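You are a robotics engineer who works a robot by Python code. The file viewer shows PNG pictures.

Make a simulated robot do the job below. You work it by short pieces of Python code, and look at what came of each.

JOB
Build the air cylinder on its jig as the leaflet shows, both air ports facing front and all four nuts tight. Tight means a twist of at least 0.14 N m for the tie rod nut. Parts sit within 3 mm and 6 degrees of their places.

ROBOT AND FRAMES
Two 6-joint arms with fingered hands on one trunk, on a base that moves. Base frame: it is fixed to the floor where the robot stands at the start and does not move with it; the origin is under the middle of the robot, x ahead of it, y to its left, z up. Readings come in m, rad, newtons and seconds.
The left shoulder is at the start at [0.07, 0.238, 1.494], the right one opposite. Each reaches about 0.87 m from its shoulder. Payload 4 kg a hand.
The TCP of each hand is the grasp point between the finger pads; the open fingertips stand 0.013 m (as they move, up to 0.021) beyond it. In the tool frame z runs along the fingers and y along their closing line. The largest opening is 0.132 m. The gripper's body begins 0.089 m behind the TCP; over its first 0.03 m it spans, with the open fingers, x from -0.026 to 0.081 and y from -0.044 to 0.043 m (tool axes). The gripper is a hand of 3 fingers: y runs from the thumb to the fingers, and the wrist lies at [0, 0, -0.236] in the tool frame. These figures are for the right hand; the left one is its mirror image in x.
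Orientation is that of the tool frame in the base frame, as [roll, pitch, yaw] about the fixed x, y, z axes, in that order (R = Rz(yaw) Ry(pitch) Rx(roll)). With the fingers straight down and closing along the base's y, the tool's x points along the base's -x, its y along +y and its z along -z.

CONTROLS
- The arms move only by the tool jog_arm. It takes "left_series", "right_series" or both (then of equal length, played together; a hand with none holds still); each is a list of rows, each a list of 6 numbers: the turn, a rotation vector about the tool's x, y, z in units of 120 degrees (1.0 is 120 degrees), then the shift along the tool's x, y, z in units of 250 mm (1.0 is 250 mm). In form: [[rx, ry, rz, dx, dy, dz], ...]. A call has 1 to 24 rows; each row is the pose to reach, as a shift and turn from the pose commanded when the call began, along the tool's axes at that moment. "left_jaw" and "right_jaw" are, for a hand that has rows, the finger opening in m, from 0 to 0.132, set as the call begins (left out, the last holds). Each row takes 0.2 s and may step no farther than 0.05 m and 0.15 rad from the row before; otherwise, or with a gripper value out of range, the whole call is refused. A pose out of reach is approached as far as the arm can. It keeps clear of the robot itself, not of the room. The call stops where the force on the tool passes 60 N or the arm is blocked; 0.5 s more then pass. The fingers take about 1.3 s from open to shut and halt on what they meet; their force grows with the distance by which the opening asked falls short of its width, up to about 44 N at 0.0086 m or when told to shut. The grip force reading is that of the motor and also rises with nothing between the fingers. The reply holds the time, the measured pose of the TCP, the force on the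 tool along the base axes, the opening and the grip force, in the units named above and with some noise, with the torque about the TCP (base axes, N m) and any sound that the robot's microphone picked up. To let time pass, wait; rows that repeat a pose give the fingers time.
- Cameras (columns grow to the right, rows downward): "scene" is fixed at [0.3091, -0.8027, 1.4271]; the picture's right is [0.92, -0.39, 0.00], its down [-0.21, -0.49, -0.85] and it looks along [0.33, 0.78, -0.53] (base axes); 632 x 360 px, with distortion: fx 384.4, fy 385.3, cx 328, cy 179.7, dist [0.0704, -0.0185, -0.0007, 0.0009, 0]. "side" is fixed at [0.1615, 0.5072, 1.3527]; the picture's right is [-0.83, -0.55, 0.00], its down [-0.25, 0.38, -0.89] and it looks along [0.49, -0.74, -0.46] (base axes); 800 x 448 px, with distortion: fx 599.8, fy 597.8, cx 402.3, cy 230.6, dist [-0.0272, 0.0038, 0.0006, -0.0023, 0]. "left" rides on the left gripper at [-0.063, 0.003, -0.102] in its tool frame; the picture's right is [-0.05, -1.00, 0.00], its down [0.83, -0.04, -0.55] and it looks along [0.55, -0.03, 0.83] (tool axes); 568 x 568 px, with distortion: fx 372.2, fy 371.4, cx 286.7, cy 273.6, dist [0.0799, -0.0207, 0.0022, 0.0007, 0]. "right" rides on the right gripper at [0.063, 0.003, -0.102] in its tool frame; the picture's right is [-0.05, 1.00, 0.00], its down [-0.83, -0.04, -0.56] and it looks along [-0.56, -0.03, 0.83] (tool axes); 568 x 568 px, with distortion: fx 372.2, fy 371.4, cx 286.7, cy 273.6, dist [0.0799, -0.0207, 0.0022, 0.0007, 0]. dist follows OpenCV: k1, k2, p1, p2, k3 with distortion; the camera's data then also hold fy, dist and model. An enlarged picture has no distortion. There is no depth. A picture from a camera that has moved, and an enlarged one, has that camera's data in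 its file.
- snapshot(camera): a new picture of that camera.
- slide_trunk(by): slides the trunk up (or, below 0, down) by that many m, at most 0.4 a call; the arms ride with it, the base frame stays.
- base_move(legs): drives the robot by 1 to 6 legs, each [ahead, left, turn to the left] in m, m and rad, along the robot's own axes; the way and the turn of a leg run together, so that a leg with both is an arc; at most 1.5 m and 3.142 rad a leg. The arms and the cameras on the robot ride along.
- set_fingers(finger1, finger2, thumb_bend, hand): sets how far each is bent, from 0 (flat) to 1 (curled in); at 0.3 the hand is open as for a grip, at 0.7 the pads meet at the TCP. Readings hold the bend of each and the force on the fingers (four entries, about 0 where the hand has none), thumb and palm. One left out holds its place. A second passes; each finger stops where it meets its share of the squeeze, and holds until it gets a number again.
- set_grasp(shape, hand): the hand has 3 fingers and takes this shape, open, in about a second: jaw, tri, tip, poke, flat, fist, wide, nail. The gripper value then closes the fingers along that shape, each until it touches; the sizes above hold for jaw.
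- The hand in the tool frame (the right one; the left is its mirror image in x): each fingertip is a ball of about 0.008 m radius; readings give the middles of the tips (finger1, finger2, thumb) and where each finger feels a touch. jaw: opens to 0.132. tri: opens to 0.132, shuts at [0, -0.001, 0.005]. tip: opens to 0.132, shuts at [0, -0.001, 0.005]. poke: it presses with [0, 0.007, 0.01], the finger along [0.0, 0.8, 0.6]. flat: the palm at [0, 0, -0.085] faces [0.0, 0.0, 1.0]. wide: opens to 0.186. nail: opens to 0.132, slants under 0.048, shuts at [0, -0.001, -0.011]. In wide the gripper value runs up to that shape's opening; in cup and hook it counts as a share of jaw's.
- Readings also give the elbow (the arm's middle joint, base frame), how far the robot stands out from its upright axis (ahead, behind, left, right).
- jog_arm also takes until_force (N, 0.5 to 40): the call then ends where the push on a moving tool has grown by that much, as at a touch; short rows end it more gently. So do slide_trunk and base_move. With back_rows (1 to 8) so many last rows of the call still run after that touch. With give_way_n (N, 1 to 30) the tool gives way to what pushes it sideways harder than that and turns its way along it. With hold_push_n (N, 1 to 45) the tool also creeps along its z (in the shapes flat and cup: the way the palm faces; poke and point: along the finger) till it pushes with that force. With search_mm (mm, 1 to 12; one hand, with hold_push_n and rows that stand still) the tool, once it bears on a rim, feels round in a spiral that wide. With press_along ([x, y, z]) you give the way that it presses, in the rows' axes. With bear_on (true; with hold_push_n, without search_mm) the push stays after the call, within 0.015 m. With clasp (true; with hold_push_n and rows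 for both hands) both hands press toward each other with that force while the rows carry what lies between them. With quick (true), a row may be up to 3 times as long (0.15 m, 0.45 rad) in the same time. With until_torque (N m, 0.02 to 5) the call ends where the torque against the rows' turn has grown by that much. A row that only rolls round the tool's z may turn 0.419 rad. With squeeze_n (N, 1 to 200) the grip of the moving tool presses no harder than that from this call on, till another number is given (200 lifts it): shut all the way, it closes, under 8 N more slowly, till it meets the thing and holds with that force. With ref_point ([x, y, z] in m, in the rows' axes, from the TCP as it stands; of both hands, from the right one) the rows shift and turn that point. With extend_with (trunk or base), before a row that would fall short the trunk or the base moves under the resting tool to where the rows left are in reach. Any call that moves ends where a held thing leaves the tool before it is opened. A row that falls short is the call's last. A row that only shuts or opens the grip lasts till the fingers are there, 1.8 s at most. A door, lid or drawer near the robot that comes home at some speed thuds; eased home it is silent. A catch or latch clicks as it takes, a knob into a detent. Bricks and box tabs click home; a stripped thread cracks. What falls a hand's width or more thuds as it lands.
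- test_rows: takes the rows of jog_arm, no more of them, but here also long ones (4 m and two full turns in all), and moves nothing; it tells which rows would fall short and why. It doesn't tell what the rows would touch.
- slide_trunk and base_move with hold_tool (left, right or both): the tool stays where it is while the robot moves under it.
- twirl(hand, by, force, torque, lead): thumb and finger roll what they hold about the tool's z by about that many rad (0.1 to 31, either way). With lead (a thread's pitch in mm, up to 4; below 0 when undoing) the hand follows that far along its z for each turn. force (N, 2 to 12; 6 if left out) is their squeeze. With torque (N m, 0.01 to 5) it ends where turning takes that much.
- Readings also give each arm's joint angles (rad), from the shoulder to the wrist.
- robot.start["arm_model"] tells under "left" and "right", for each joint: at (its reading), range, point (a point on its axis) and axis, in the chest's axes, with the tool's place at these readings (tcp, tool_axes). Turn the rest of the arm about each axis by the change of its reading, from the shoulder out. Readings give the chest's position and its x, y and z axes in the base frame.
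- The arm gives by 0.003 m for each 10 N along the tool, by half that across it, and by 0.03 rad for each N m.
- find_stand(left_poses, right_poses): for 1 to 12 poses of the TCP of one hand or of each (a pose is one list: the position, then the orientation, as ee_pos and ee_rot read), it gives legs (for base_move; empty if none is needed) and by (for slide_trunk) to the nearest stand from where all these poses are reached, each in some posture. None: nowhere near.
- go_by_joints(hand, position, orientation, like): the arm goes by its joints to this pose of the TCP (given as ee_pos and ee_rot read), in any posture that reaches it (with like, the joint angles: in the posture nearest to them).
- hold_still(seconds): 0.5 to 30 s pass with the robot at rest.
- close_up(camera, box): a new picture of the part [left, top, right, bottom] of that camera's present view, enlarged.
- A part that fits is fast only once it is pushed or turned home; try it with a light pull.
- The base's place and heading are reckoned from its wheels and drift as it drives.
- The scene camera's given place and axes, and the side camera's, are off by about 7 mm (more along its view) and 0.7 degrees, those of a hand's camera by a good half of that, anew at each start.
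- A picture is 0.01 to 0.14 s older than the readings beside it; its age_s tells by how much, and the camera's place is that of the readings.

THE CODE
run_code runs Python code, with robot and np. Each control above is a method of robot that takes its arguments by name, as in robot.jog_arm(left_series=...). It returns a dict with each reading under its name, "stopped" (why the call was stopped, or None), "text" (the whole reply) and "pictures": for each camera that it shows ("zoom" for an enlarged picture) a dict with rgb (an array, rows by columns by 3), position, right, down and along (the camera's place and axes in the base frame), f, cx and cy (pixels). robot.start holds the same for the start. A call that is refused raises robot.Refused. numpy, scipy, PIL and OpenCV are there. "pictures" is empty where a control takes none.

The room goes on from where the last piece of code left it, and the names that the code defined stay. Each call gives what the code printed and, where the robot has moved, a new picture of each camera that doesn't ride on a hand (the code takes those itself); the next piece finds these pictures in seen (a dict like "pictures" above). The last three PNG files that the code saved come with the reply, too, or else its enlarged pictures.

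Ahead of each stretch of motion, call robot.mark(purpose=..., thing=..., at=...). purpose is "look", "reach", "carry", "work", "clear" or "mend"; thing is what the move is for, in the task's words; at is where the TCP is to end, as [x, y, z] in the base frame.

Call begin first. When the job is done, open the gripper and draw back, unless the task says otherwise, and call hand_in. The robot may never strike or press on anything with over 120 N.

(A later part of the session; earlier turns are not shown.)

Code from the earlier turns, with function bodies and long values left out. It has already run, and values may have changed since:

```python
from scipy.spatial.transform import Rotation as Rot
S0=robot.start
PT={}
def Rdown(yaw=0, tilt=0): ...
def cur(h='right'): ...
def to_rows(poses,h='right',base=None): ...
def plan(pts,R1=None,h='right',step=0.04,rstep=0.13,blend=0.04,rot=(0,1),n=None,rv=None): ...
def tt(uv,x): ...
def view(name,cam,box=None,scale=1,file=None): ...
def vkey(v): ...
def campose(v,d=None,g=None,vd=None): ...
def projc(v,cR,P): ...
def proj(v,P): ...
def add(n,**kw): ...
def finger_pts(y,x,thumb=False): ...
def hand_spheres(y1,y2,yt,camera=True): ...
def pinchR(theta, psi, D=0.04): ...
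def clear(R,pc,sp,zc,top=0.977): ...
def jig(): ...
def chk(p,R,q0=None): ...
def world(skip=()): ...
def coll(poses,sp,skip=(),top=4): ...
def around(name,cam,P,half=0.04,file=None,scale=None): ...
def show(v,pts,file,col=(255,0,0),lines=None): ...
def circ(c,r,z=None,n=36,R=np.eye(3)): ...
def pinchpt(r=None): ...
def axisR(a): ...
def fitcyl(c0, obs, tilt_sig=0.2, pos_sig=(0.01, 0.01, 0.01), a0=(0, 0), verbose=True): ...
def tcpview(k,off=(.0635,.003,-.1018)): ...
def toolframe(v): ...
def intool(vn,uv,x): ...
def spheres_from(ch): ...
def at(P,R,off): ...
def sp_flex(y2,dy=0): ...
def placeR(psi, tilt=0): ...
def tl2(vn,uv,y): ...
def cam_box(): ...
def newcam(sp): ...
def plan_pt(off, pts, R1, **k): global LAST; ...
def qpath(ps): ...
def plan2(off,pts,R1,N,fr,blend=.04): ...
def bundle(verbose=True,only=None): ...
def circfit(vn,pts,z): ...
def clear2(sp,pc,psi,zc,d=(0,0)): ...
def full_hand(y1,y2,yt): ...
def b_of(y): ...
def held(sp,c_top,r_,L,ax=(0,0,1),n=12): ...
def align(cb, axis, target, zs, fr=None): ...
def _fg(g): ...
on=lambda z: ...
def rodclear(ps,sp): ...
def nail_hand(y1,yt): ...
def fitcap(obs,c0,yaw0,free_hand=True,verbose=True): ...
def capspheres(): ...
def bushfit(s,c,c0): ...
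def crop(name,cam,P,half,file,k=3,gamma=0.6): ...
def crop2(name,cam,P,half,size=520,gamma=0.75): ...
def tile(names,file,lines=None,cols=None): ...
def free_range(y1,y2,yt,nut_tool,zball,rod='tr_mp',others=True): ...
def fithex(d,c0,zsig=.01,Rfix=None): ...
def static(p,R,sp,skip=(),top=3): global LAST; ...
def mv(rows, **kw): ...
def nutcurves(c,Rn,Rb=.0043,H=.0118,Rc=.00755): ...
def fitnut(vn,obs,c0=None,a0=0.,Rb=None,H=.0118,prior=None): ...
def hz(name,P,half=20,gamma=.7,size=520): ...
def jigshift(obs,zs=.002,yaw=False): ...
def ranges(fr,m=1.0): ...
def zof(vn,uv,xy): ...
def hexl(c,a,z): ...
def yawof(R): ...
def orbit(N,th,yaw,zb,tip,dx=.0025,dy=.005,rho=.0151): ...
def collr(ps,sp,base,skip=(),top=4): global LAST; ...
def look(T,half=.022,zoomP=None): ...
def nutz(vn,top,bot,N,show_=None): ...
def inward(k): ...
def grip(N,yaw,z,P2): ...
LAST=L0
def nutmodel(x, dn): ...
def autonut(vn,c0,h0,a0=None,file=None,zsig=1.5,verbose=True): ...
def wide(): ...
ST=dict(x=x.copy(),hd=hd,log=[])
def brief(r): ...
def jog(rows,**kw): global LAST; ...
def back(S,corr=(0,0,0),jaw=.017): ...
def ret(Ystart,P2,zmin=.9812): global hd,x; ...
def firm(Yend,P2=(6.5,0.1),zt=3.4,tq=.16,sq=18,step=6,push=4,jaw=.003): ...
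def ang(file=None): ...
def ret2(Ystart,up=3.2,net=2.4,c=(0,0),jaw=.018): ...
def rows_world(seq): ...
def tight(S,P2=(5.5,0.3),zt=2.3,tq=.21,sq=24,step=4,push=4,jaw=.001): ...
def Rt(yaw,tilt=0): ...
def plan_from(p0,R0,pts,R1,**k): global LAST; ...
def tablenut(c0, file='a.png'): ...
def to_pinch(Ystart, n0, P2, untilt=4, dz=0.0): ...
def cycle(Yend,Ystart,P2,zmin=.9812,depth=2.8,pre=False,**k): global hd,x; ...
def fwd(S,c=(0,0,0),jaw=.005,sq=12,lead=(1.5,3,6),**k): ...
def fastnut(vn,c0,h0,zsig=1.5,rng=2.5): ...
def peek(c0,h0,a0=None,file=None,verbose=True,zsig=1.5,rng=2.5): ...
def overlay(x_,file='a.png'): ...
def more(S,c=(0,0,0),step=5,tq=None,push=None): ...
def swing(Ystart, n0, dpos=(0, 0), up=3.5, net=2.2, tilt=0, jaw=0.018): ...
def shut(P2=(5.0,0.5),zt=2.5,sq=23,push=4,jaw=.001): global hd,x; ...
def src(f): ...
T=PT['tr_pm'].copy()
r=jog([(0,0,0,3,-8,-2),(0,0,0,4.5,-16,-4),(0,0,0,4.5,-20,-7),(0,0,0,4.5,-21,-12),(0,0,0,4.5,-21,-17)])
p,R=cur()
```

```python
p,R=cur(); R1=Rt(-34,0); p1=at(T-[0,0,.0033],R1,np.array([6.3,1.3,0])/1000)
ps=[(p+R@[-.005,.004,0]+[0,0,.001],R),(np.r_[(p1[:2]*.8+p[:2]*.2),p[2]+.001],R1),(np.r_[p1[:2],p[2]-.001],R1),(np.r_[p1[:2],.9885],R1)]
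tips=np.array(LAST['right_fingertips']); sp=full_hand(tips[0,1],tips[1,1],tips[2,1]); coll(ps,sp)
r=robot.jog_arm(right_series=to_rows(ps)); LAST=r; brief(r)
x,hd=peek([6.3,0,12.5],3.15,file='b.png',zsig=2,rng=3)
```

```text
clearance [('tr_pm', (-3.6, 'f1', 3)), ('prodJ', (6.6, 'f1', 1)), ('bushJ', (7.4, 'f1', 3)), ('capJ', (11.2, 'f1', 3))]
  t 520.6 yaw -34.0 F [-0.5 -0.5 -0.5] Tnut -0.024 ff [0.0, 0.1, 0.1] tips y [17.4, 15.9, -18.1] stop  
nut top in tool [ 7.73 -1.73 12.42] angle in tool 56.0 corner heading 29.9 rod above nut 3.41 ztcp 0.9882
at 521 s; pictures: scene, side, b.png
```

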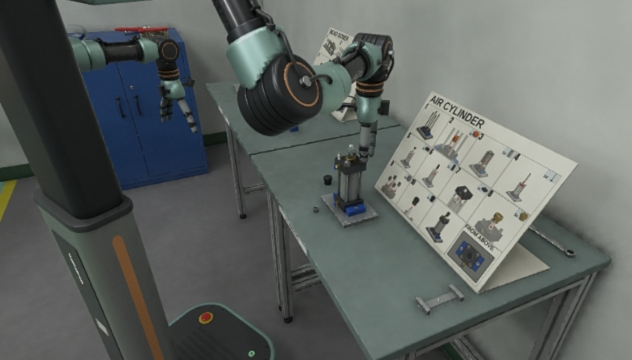

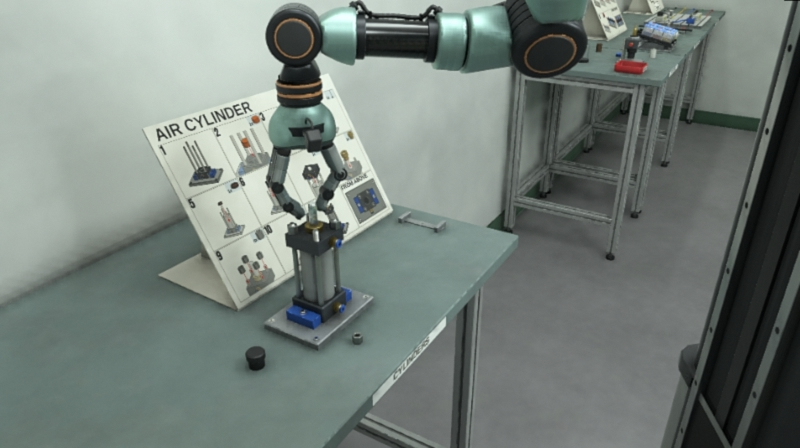

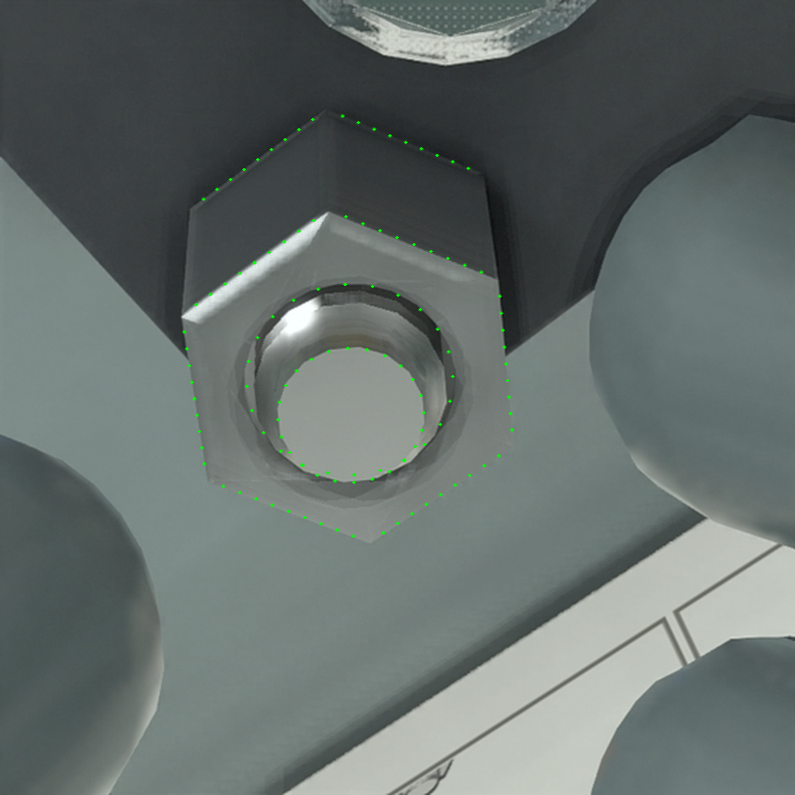

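```python
robot.mark(purpose='work',thing='tie rod nut',at=[0.705,-0.073,0.979])
print([round(peek(x[:3],3.3,verbose=False)[0][4],2) for i in range(3)])
ST['ref']=[x[0]/1000,x[1]/1000,.005]; S=18
c=Rot.from_euler('z',S,degrees=True).as_matrix()@np.r_[x[0]-6.2,x[1]-.2,0]
r=jog([(0,0,S*k,*(c*min(1,k*1.5)+[0,0,z_])) for k,z_ in((.35,1.5),(.7,4),(1,6.5),(1,8),(1,9.2))],jaw=.017,ref_point=ST['ref'],until_force=2); brief(r)
x,hd=peek([6.2,.2,3.2],3.35,file='b.png',zsig=1,rng=2); p,R=cur(); print(R.T@(T-[0,0,.0033]-p)*1000)
```

```text
[np.float64(3.26), np.float64(3.26), np.float64(3.26)]
  t 522.0 yaw -51.5 F [ 0.1  0.4 -0.1] Tnut -0.017 ff [0.0, 0.0, 0.1] tips y [17.4, 15.9, -18.1] stop  
nut top in tool [ 5.79 -0.22  3.58] angle in tool 38.2 corner heading 30.1 rod above nut 3.23 ztcp 0.9795
[6.977  1.8009 3.6291]
at 522 s; pictures: scene, side, b.png
```

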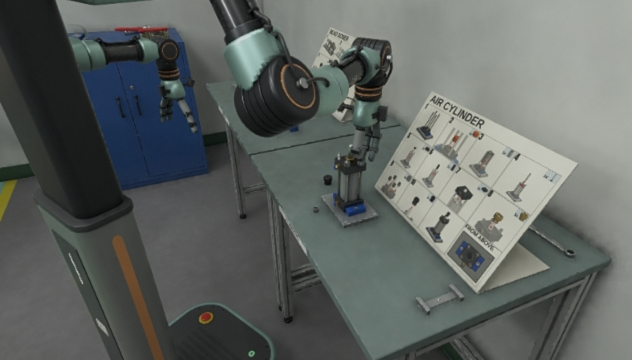

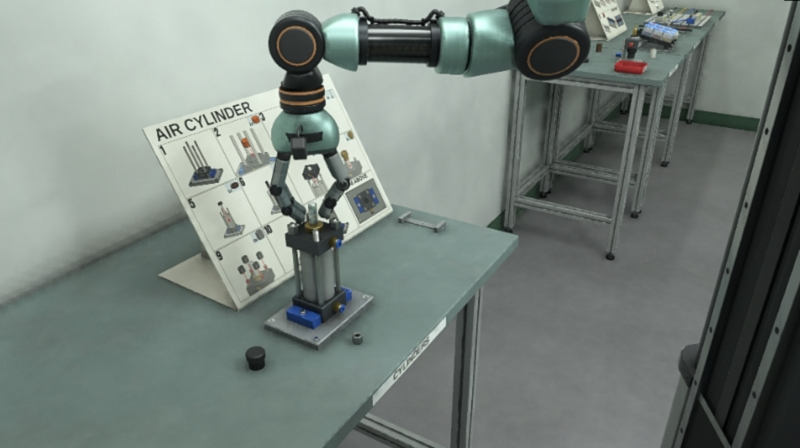

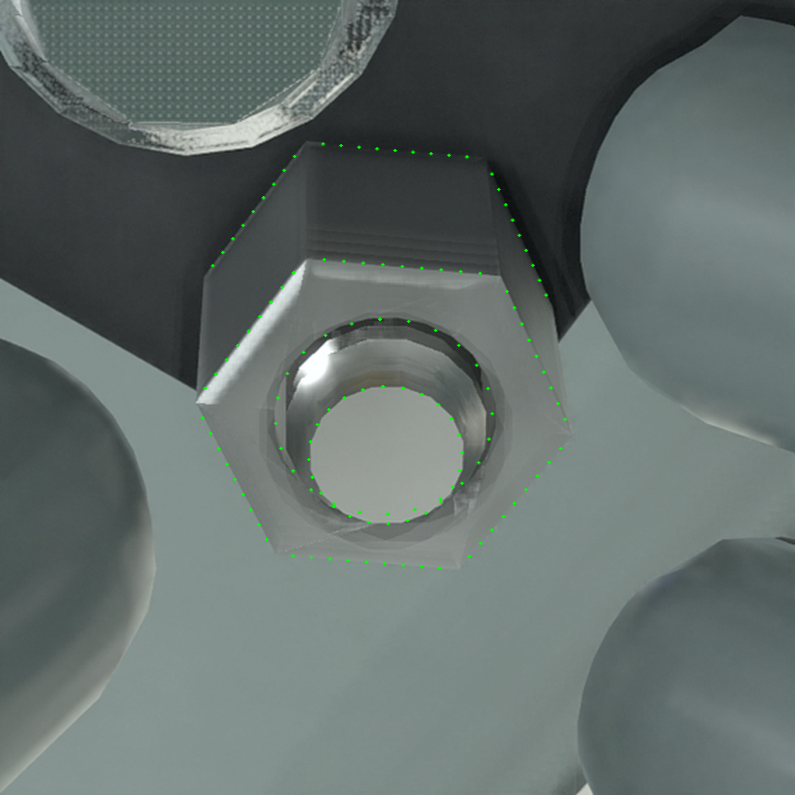

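```python
ST['ref']=[.006,.0005,.005]
r=jog([(0,0,a_,-.3,-.4,z_) for a_,z_ in((1,.8),(2,1.1),(4,1.2),(6,1.2),(8,1.2),(9,1.2))],jaw=.003,squeeze_n=17,ref_point=ST['ref']); brief(r); print(r.get('right_touch'),r['right_ft_torque'],r['right_grasp_force'])
x,hd=peek([6,1.2,2.8],3.3,file='b.png',zsig=.7,rng=2); p,R=cur(); print(R.T@(T-[0,0,.0033]-p)*1000)
```

```text
t 524.3 yaw -60.7 F [-0.8 -1.5 11.7] Tnut 0.082 ff [0.0, 0.1, 0.0] tips y [11.0, 5.6, -7.2] stop  
None [0.25, 0.0, 0.09] 2.5
nut top in tool [5.77 1.35 2.95] angle in tool 42.2 corner heading 17.0 rod above nut 3.3 ztcp 0.9788
[5.4829 2.2153 4.051 ]
at 524 s; pictures: scene, side, b.png
```

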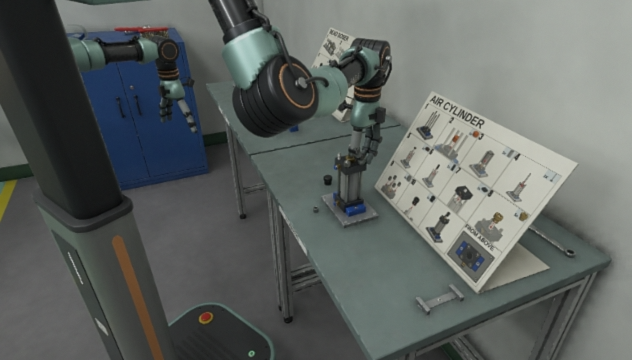

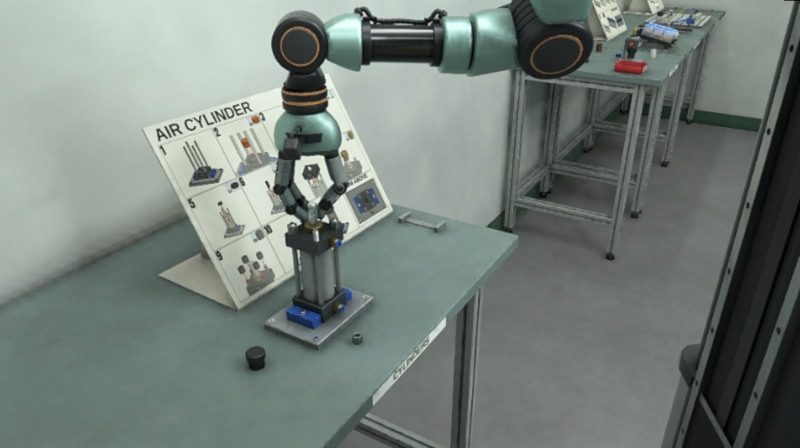

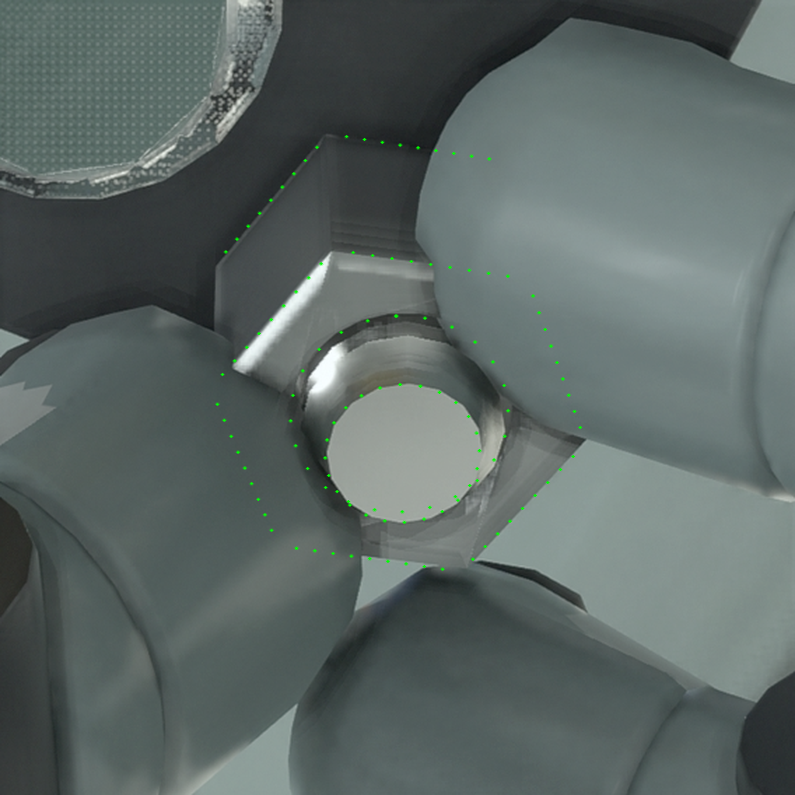

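```python
print(LAST['text'][LAST['text'].find('right_ee_pos'):][:700])
r=jog([(0,0,0,0,0,-1.5)]*3); brief(r); print(LAST['text'][LAST['text'].find('right_ee_pos'):][:700])
x,hd=peek(x[:3],3.3,file='b.png',zsig=.7,rng=2)
crop2('s1','side',T-[0,0,.005],.022,size=700); crop2('c1','scene',T-[0,0,.005],.022,size=700); tile(['s1','c1'],'c.png')
```

```text
right_ee_pos: [0.7019, -0.0745, 0.9799]
right_ee_rot: [3.137, 0.0, 2.082]
right_force: [-0.8, -1.5, 11.7]
right_ft_torque: [0.25, 0.0, 0.09]
right_opening: 0.0036
right_grasp_force: 2.5
right_shape: tip
right_bend: [0.68, 0.72, 0.69]
right_finger forces: [0.0, 0.1, 0.1, 0.1, 0.0, 0.0]
right_fingertips: [[0.0116, 0.011, 0.0045], [-0.0119, 0.0056, 0.0041], [0.0004, -0.0072, 0.0032]]
right_joint angles: [-0.208, 0.585, 0.0, 1.873, 0.571, -1.613, 0.185]
right_elbow: [0.4478, -0.2674, 1.2264]
right joints allow a turn about the tool's z of: [2.793, -3.142]
trunk travel left (down, up): [-0.94, 0.0]
robot x, y, heading: [0.2032, 0.0697, 0.532]
stands out: [0.413, 0.261, 0.395, 0.485]
chest positio
  t 525.6 yaw -60.8 F [0.  0.4 5.6] Tnut 0.041 ff [0.0, 0.0, 0.0] tips y [9.5, 6.9, -8.8] stop  
right_ee_pos: [0.7037, -0.0753, 0.9789]
right_ee_rot: [3.138, 0.002, 2.08]
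right_force: [0.0, 0.4, 5.6]
right_mean force: [-0.13, 0.26, 3.83]
right_ft_torque: [0.14, 0.06, 0.04]
right_opening: 0.003
right_grasp_force: 2.6
right_shape: tip
right_bend: [0.69, 0.71, 0.69]
right_finger forces: [0.0, 0.0, 0.1, 0.0, 0.0, 0.1]
right_fingertips: [[0.0117, 0.0095, 0.0042], [-0.0119, 0.0069, 0.0053], [0.0004, -0.0088, 0.0035]]
right_joint angles: [-0.206, 0.585, 0.0, 1.871, 0.569, -1.613, 0.185]
right_elbow: [0.447, -0.2672, 1.2286]
right joints allow a turn about the tool's z of: [2.793, -3.142]
trunk travel left (down, up): [-0.94, 0.0]
robot x, y, heading: [0.2032, 0.0697, 0.532]
stands out: [0.414
nut top in tool [6.79 0.63 3.02] angle in tool 42.2 corner heading 17.0 rod above nut 3.34 ztcp 0.9789
at 526 s; pictures: scene, side, b.png, c.png
```

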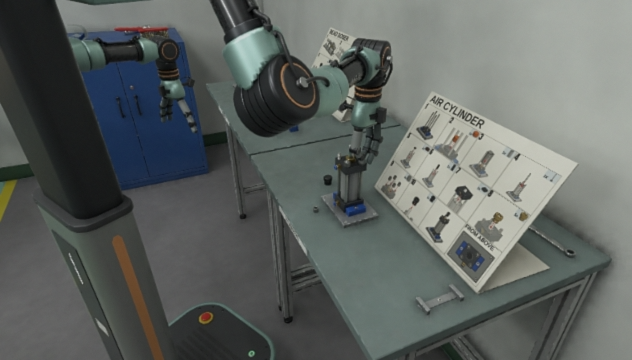

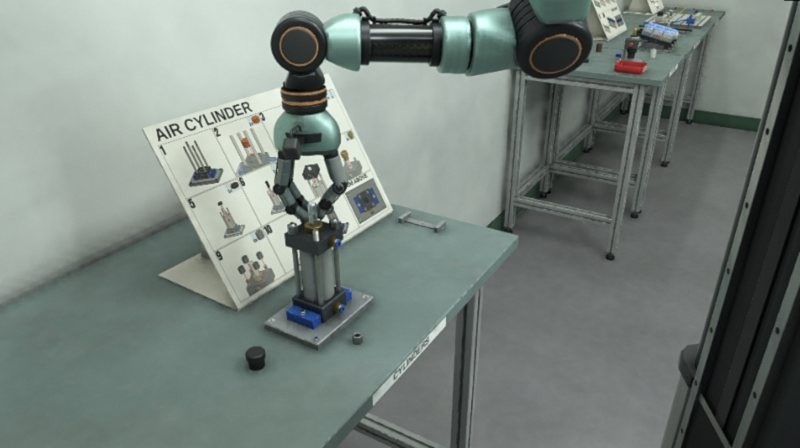

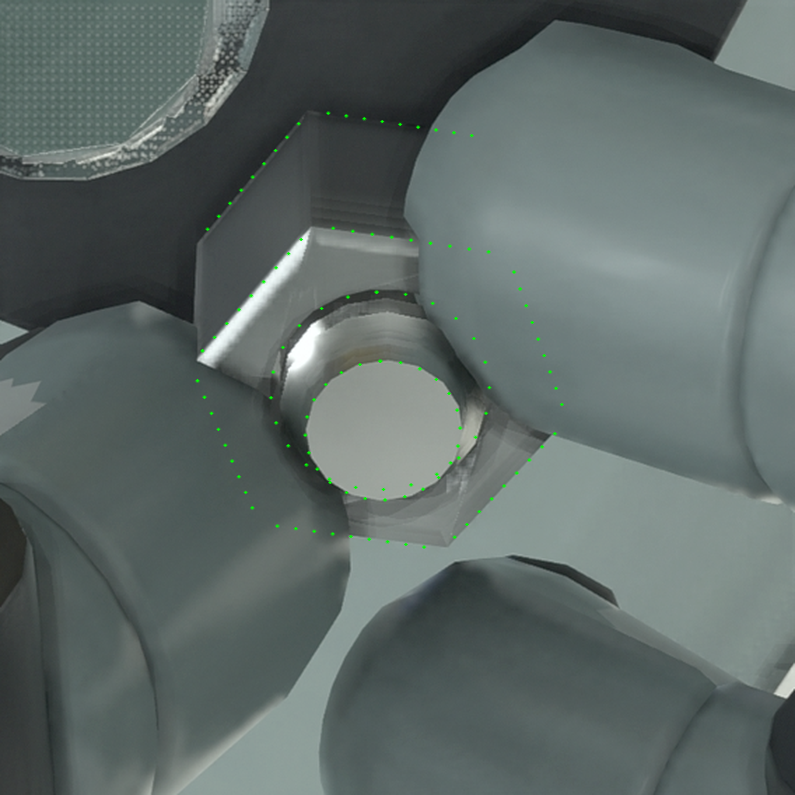

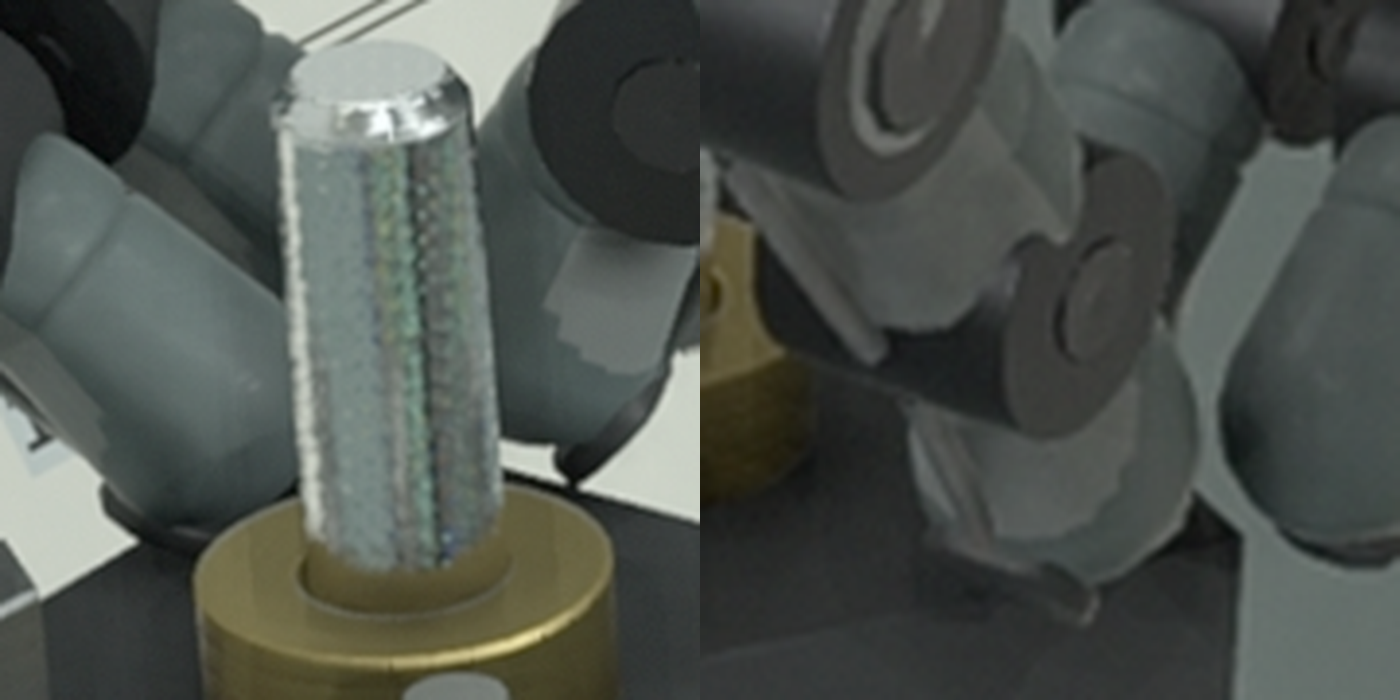

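```python
r=jog([(0,0,0,.5,0,-1.2)]*4,jaw=0,squeeze_n=10); brief(r); print(LAST['text'][LAST['text'].find('right_ee_pos'):][:620])
x,hd=peek(x[:3],3.3,file='b.png',zsig=.7,rng=2); p,R=cur(); print(R.T@(T-[0,0,.0033]-p)*1000)
```

```text
t 527.0 yaw -60.8 F [ 0.  -0.5  1. ] Tnut -0.041 ff [2.4, 0.1, 3.1] tips y [9.5, 3.2, -6.8] stop  
right_ee_pos: [0.7042, -0.0755, 0.9799]
right_ee_rot: [3.138, 0.002, 2.08]
right_force: [0.0, -0.5, 1.0]
right_mean force: [0.0, -0.4, 1.86]
right_ft_torque: [0.02, 0.01, -0.04]
right_opening: 0.001
right_grasp_force: 6.8
right_shape: tip
right_bend: [0.69, 0.72, 0.7]
right_finger forces: [2.4, 0.1, 0.0, 0.1, 3.1, 0.0]
right_fingertips: [[0.0117, 0.0095, 0.0042], [-0.0119, 0.0032, 0.0028], [-0.0002, -0.0068, 0.0032]]
right_touch: [[0.0103, 0.0069, 0.0047], -, [0.0018, -0.0038, 0.0028]]
right_joint angles: [-0.206, 0.583, 0.0, 1.873, 0.567, -1.618, 0.187]
right_elbow: [0.4483, -0.2644, 1.227]
right joints allow a 
nut top in tool [6.79 0.41 3.32] angle in tool 42.2 corner heading 16.9 rod above nut 3.36 ztcp 0.9792
[7.4898 0.6877 4.0283]
at 527 s; pictures: scene, side, b.png
```

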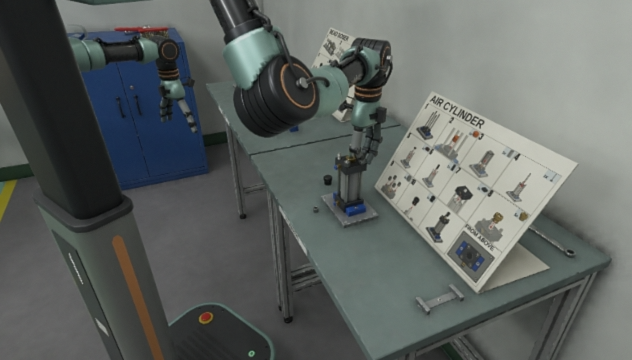

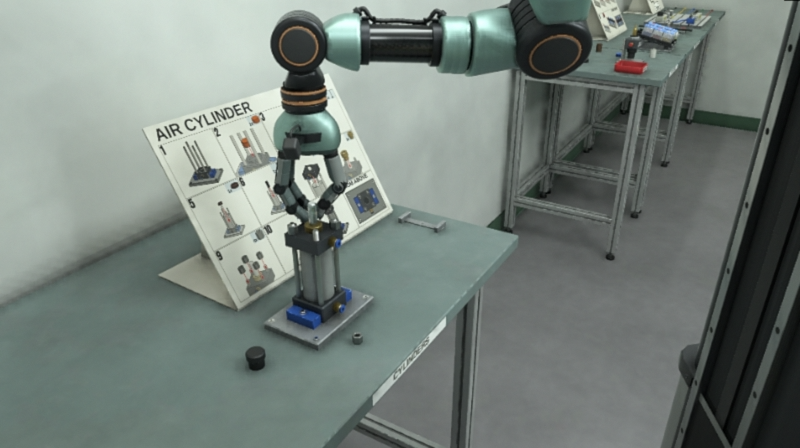

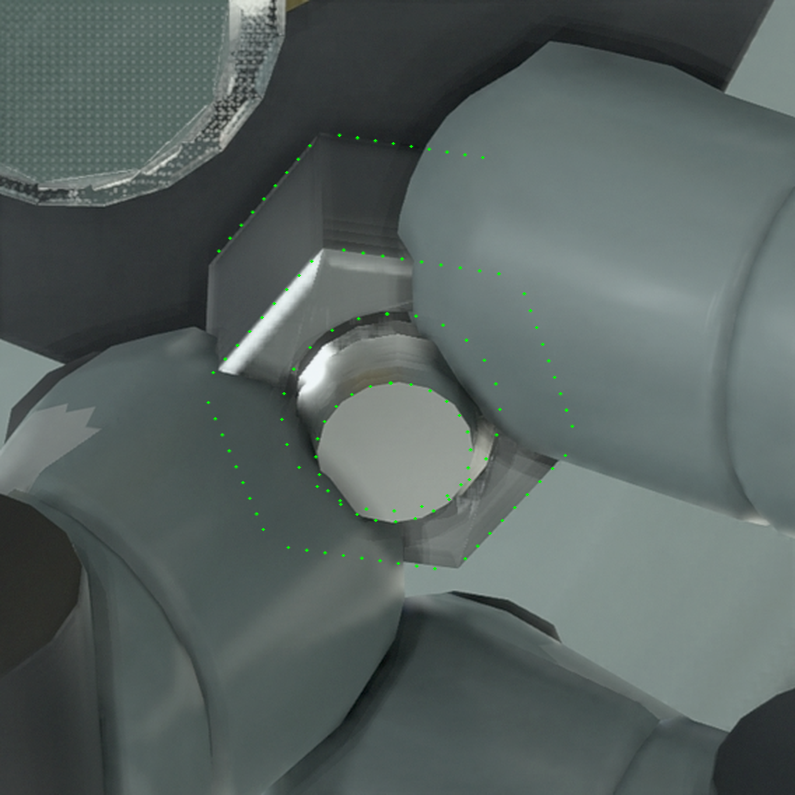

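```python
robot.mark(purpose='mend',thing='tie rod nut',at=[0.704,-0.0755,0.985])
r=jog([(0,0,0,0,0,-2),(0,0,0,0,0,-4.5)],until_force=10); brief(r); print(r.get('right_touch'),r['right_ee_pos'])
r=jog([(0,0,0,0,0,-.5),(0,0,0,0,0,-.5)],jaw=.017,until_force=12); brief(r); print(r.get('right_touch'),r['right_ee_pos'],r['right_fingertips'])
x,hd=peek([6.8,.4,8.3],3.3,file='b.png',zsig=1.5,rng=2); p,R=cur(); print(R.T@(T-[0,0,.0033]-p)*1000)
```

```text
t 528.0 yaw -60.8 F [ 0.7 -0.9  2.1] Tnut 0.002 ff [5.2, 0.0, 6.7] tips y [9.1, 0.0, -5.6] stop  
[[0.0082, 0.0064, 0.0124], None, [0.0029, -0.0053, 0.0104]] [0.7039, -0.0753, 0.9834]
  t 529.7 yaw -60.8 F [-0.6  0.   0.2] Tnut 0.007 ff [0.1, 0.0, 0.0] tips y [16.7, 15.4, -16.9] stop  
None [0.7035, -0.0756, 0.9858] [[0.0122, 0.0167, 0.0049], [-0.012, 0.0154, 0.0055], [0.0005, -0.0169, 0.0035]]
nut top in tool [6.21 0.98 8.98] angle in tool 41.1 corner heading 18.1 rod above nut 3.2 ztcp 0.985
[7.2476 1.3463 9.9285]
at 530 s; pictures: scene, side, b.png
```

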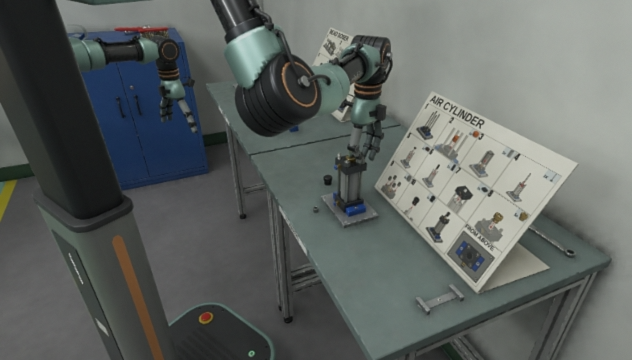

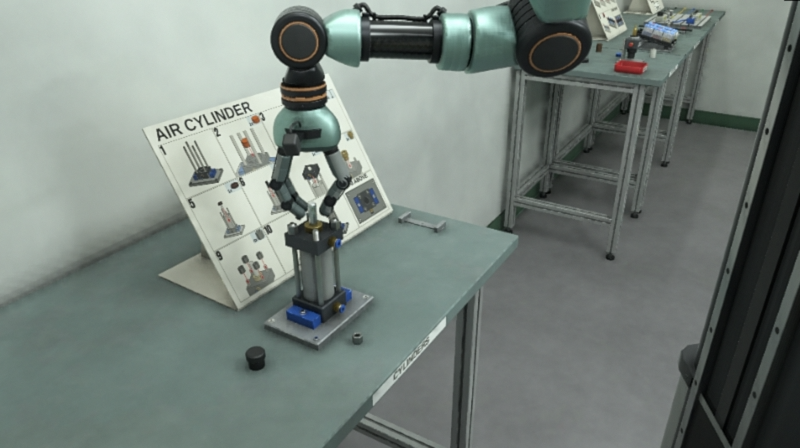

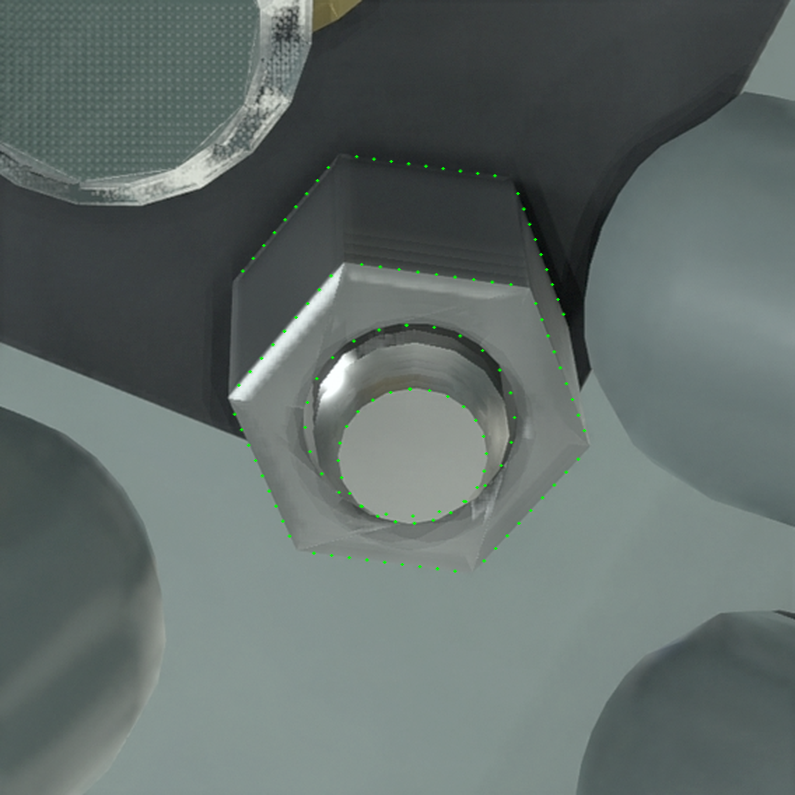

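```python
robot.mark(purpose='work',thing='tie rod nut',at=[0.704,-0.0755,0.979])
ST['ref']=[x[0]/1000,x[1]/1000,.005]
r=jog(rows_world([(0,-1,(0,.3,2.5)),(0,-2,(0,.5,4.8)),(0,-2,(0,.5,6.1))]),ref_point=ST['ref'],until_force=2); brief(r); print(r['right_ee_pos'])
r=jog([(0,0,0,0,0,0)]*2,jaw=.005,squeeze_n=12); brief(r); print(r.get('right_touch'),r['right_ee_pos'],r['right_fingertips'],r['right_grasp_force'],r['right_opening'])
x,hd=peek([6.2,1,3],3.3,file='b.png',zsig=1,rng=2); p,R=cur(); print(R.T@(T-[0,0,.0033]-p)*1000)
```

```text
t 530.8 yaw -60.7 F [ 0.2 -0.3  0.8] Tnut -0.009 ff [0.1, 0.1, 0.0] tips y [16.7, 15.4, -16.9] stop  
[0.7025, -0.0746, 0.9792]
  t 532.1 yaw -60.8 F [-1.2 -0.8 -0.7] Tnut -0.039 ff [3.5, 0.1, 4.6] tips y [11.2, 4.5, -9.6] stop  
[[0.0101, 0.0078, 0.0048], None, [0.0022, -0.003, 0.0034]] [0.7022, -0.0748, 0.9793] [[0.0117, 0.0112, 0.0043], [-0.0123, 0.0045, 0.0035], [-0.0005, -0.0096, 0.0033]] 4.4 0.0044
nut top in tool [5.46 1.33 3.37] angle in tool 42.2 corner heading 16.9 rod above nut 3.42 ztcp 0.9792
[5.8955 1.9834 3.5136]
at 532 s; pictures: scene, side, b.png
```

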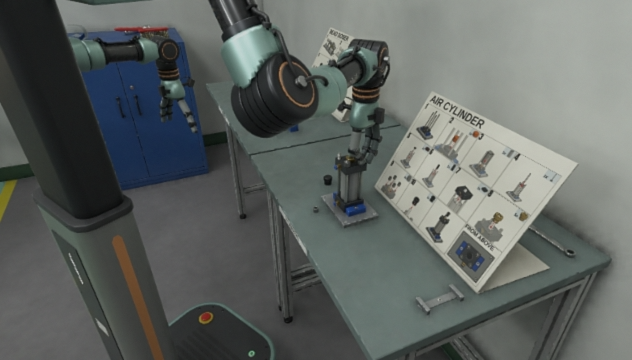

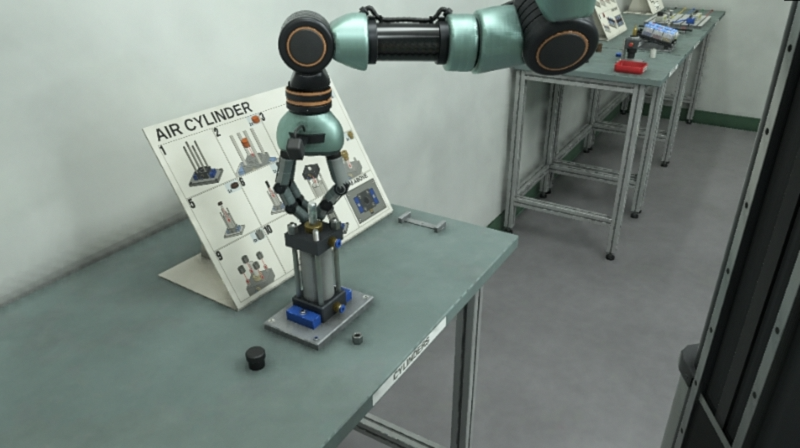

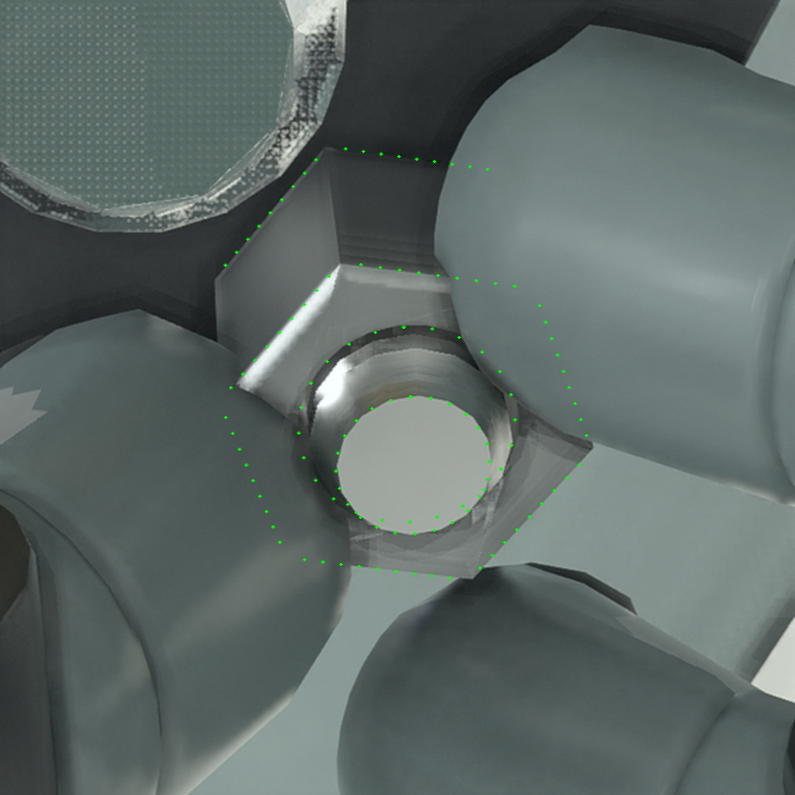

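```python
ST['ref']=[x[0]/1000,x[1]/1000,.005]
r=jog(rows_world([(4,0,(-.3,0,.3)),(8,0,(-.5,0,.6)),(11,0,(-.5,0,.6))]),ref_point=ST['ref'],until_torque=.2); brief(r); print(r.get('right_touch'),r['right_ee_pos'],r['right_fingertips'],r['right_grasp_force'],r['right_opening'])
x,hd=peek(x[:3],3.3,file='b.png',zsig=.7,rng=1.5); p,R=cur(); print(R.T@(T-[0,0,.0033]-p)*1000)
```

```text
t 533.2 yaw -71.7 F [ 0.  -1.1  0.7] Tnut -0.02 ff [0.3, 0.0, 0.1] tips y [11.2, 8.9, -10.1] stop  
None [0.7029, -0.0757, 0.9796] [[0.0117, 0.0112, 0.0043], [-0.0119, 0.0089, 0.0044], [-0.0005, -0.0101, 0.0038]] 2.1 0.0054
nut top in tool [6.58 0.54 3.82] angle in tool 33.3 corner heading 15.0 rod above nut 3.46 ztcp 0.9796
[7.261  0.4549 3.7582]
at 533 s; pictures: scene, side, b.png
```

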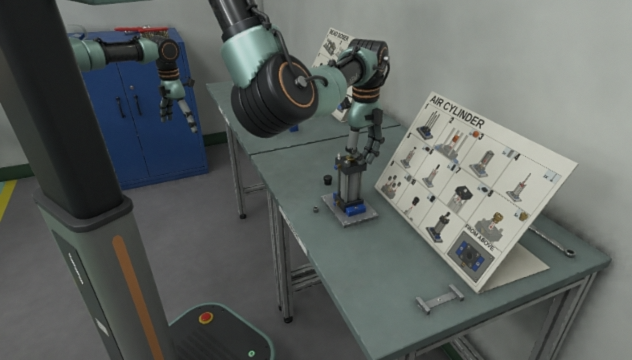

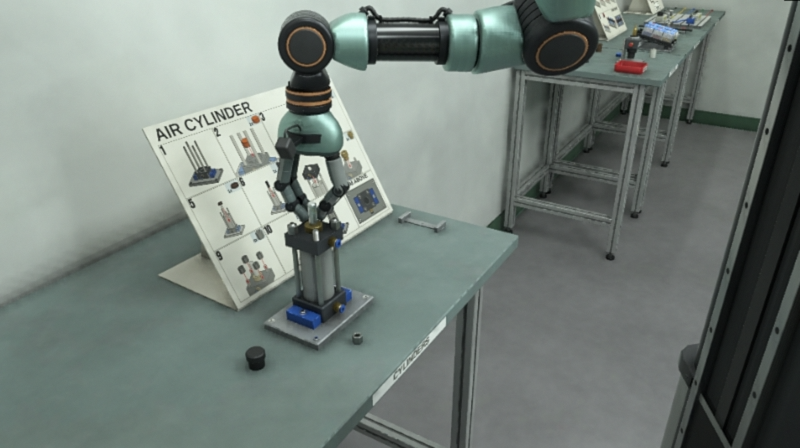

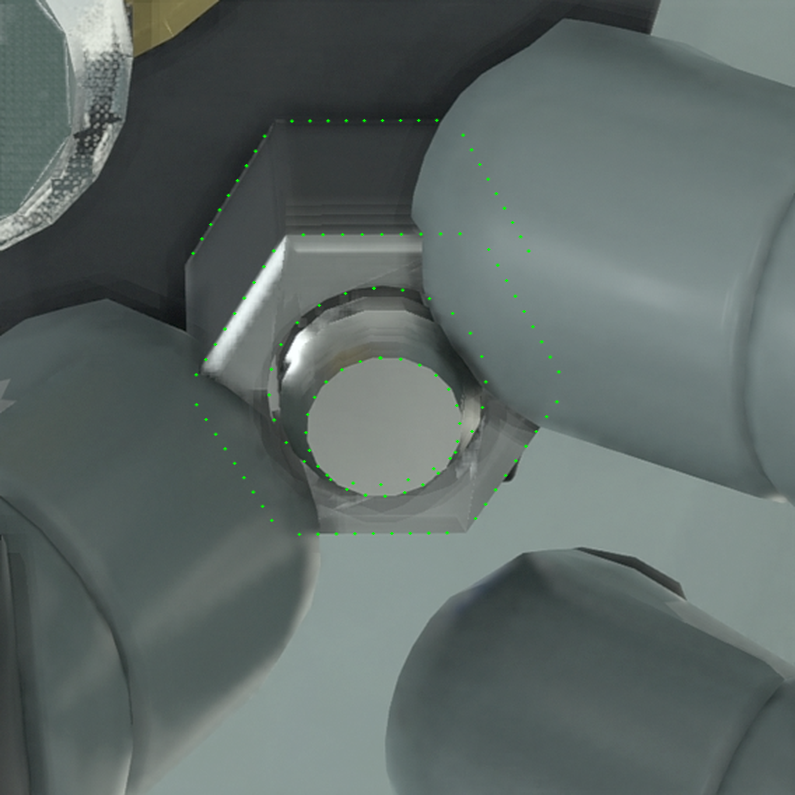

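```python
r=jog([(0,0,0,.3,0,.8),(0,0,0,.4,0,1.6),(0,0,0,.4,0,2.2)],until_force=2.5); brief(r); print(r.get('right_touch'),r['right_ee_pos'],r['right_fingertips'])
r=jog([(0,0,0,0,0,0)]*3,jaw=.001,squeeze_n=14); brief(r); print(r.get('right_touch'),r['right_ee_pos'],r['right_fingertips'],r['right_grasp_force'],r['right_opening'])
x,hd=peek(x[:3]-[0,0,1],3.3,file='b.png',zsig=.7,rng=1.5); p,R=cur(); print(R.T@(T-[0,0,.0033]-p)*1000)
```

```text
t 534.4 yaw -71.7 F [ 0.6 -0.1 -0.8] Tnut 0.003 ff [0.2, 0.1, 0.1] tips y [11.2, 9.6, -10.7] stop stopped in row 3 (right hand): the force on the tool changed by as muc 
None [0.7032, -0.0759, 0.9797] [[0.0117, 0.0112, 0.0043], [-0.0122, 0.0096, 0.0051], [-0.0006, -0.0107, 0.0037]]
  t 535.3 yaw -71.6 F [-0.6 -1.3 -0.9] Tnut -0.014 ff [4.2, 0.0, 6.7] tips y [9.6, 1.8, -8.0] stop  
[[0.0088, 0.0071, 0.0084], None, [0.0019, -0.0027, 0.003]] [0.7024, -0.0761, 0.9792] [[0.0122, 0.0096, 0.0046], [-0.0119, 0.0018, 0.0025], [-0.0005, -0.008, 0.0038]] 9.3 0.0011
nut top in tool [7.08 1.17 3.12] angle in tool 38.8 corner heading 9.5 rod above nut 3.44 ztcp 0.9789
[7.4821 1.076  3.3788]
at 535 s; pictures: scene, side, b.png
```

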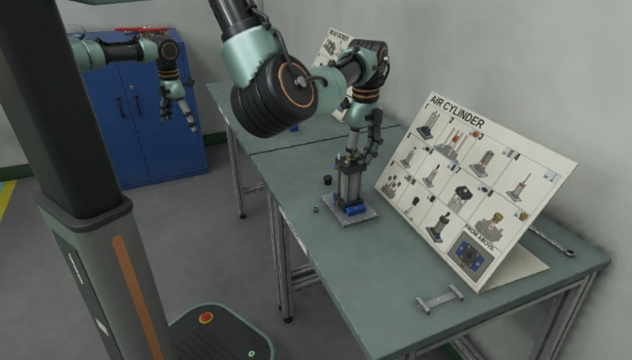

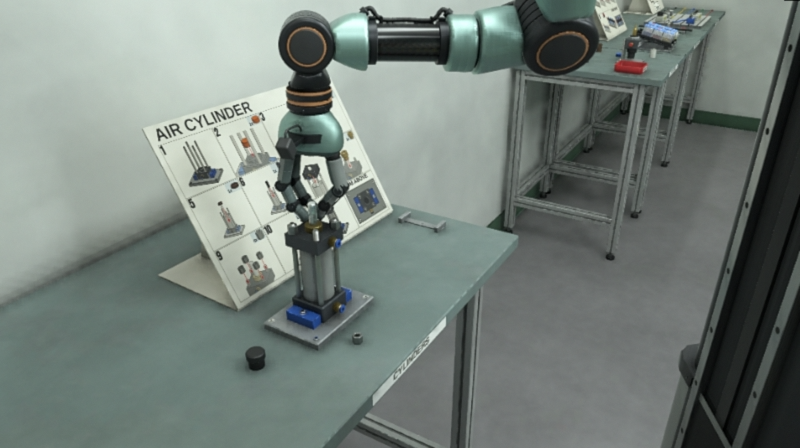

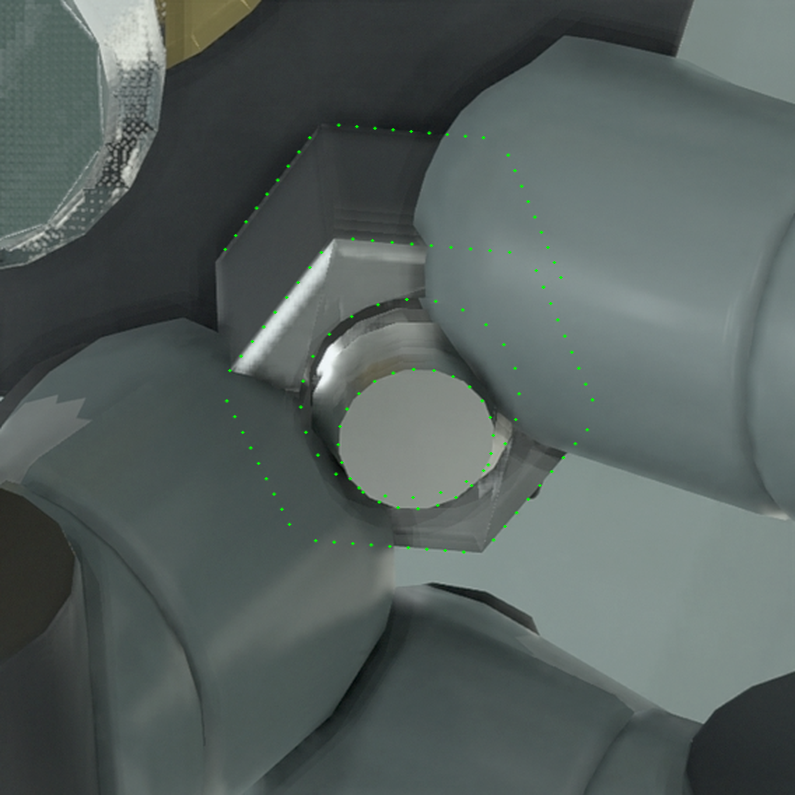

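```python
ST['ref']=[x[0]/1000,x[1]/1000,.005]
r=jog(rows_world([(a_,0,(.5*min(1,a_/12),0,0)) for a_ in (5,11,17,23,28)]),ref_point=ST['ref'],until_torque=.2); brief(r); print(r.get('right_touch'),r['right_ee_pos'],r['right_fingertips'],r['right_grasp_force'],r['right_opening'],r['right_ft_torque'])
x,hd=peek(x[:3],3.45,file='b.png',zsig=.7,rng=1.5); p,R=cur(); print(R.T@(T-[0,0,.0033]-p)*1000); print([k for k in r if k not in S0])
```

```text
t 536.7 yaw -99.7 F [-2.1 -2.9 -0.4] Tnut 0.083 ff [11.9, 0.0, 16.5] tips y [9.6, 1.7, -7.1] stop  
[[0.0091, 0.0096, 0.0099], None, [0.0021, -0.0041, 0.0033]] [0.698, -0.0748, 0.98] [[0.0122, 0.0096, 0.0046], [-0.0117, 0.0017, 0.0018], [0.0007, -0.0071, 0.0029]] 14.0 0.0005 [-0.01, -0.06, 0.09]
nut top in tool [6.91 1.3  3.72] angle in tool 11.6 corner heading 8.6 rod above nut 3.51 ztcp 0.9794
[6.6085 1.9149 4.2377]
['right_touch', "right joints allow a turn about the tool's z of"]
at 537 s; pictures: scene, side, b.png
```

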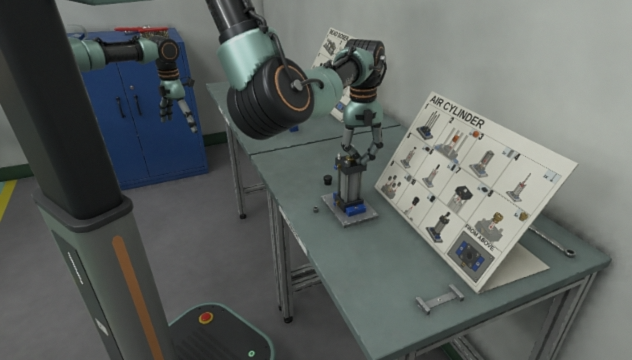

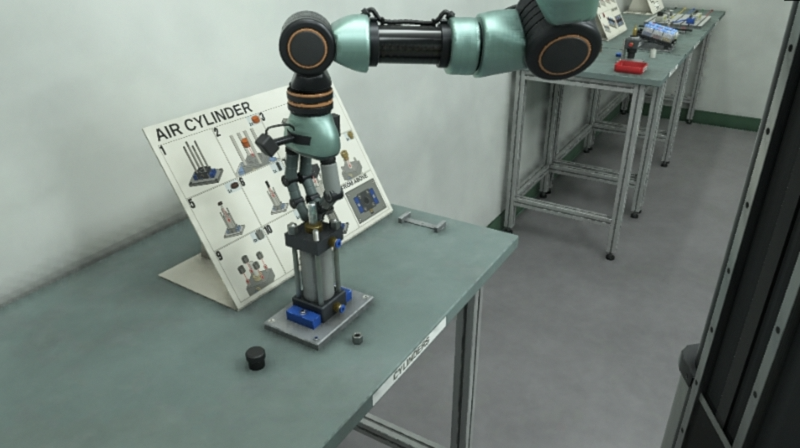

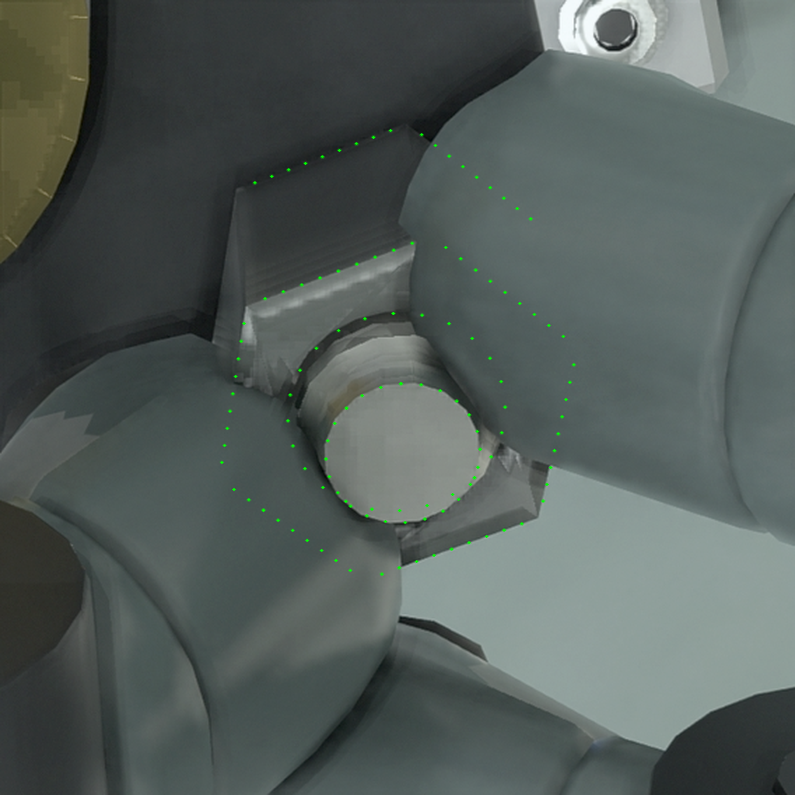

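```python
ST['ref']=[x[0]/1000,x[1]/1000,.005]
r=jog(rows_world([(1,0,(0,0,.2)),(2,0,(0,0,.4)),(2.5,0,(0,0,.5)),(2.5,0,(0,0,.5))]),ref_point=ST['ref'],jaw=0,squeeze_n=24,until_torque=.2); brief(r); print(r.get('right_touch'),r['right_ee_pos'],r['right_fingertips'],r['right_grasp_force'],r['right_opening'],r['right_ft_torque'])
x,hd=peek(x[:3],3.45,file='b.png',zsig=.7,rng=1.5); p,R=cur(); print(R.T@(T-[0,0,.0033]-p)*1000); print([k for k in r if k not in S0])
```

```text
t 537.5 yaw -102.3 F [-2.4 -2.5  0.4] Tnut 0.132 ff [18.6, 0.0, 27.3] tips y [9.6, -1.2, -6.2] stop  
[[0.01, 0.0085, 0.0084], None, [0.0013, -0.0035, 0.0031]] [0.6976, -0.0749, 0.9797] [[0.0122, 0.0096, 0.0046], [-0.011, -0.0012, 0.002], [0.0, -0.0062, 0.0032]] 24.2 0.0 [0.02, -0.08, 0.14]
nut top in tool [7.03 1.51 3.8 ] angle in tool 8.6 corner heading 9.0 rod above nut 3.47 ztcp 0.9795
[6.8907 1.9889 3.9247]
['right_touch', "right joints allow a turn about the tool's z of"]
at 538 s; pictures: scene, side, b.png
```

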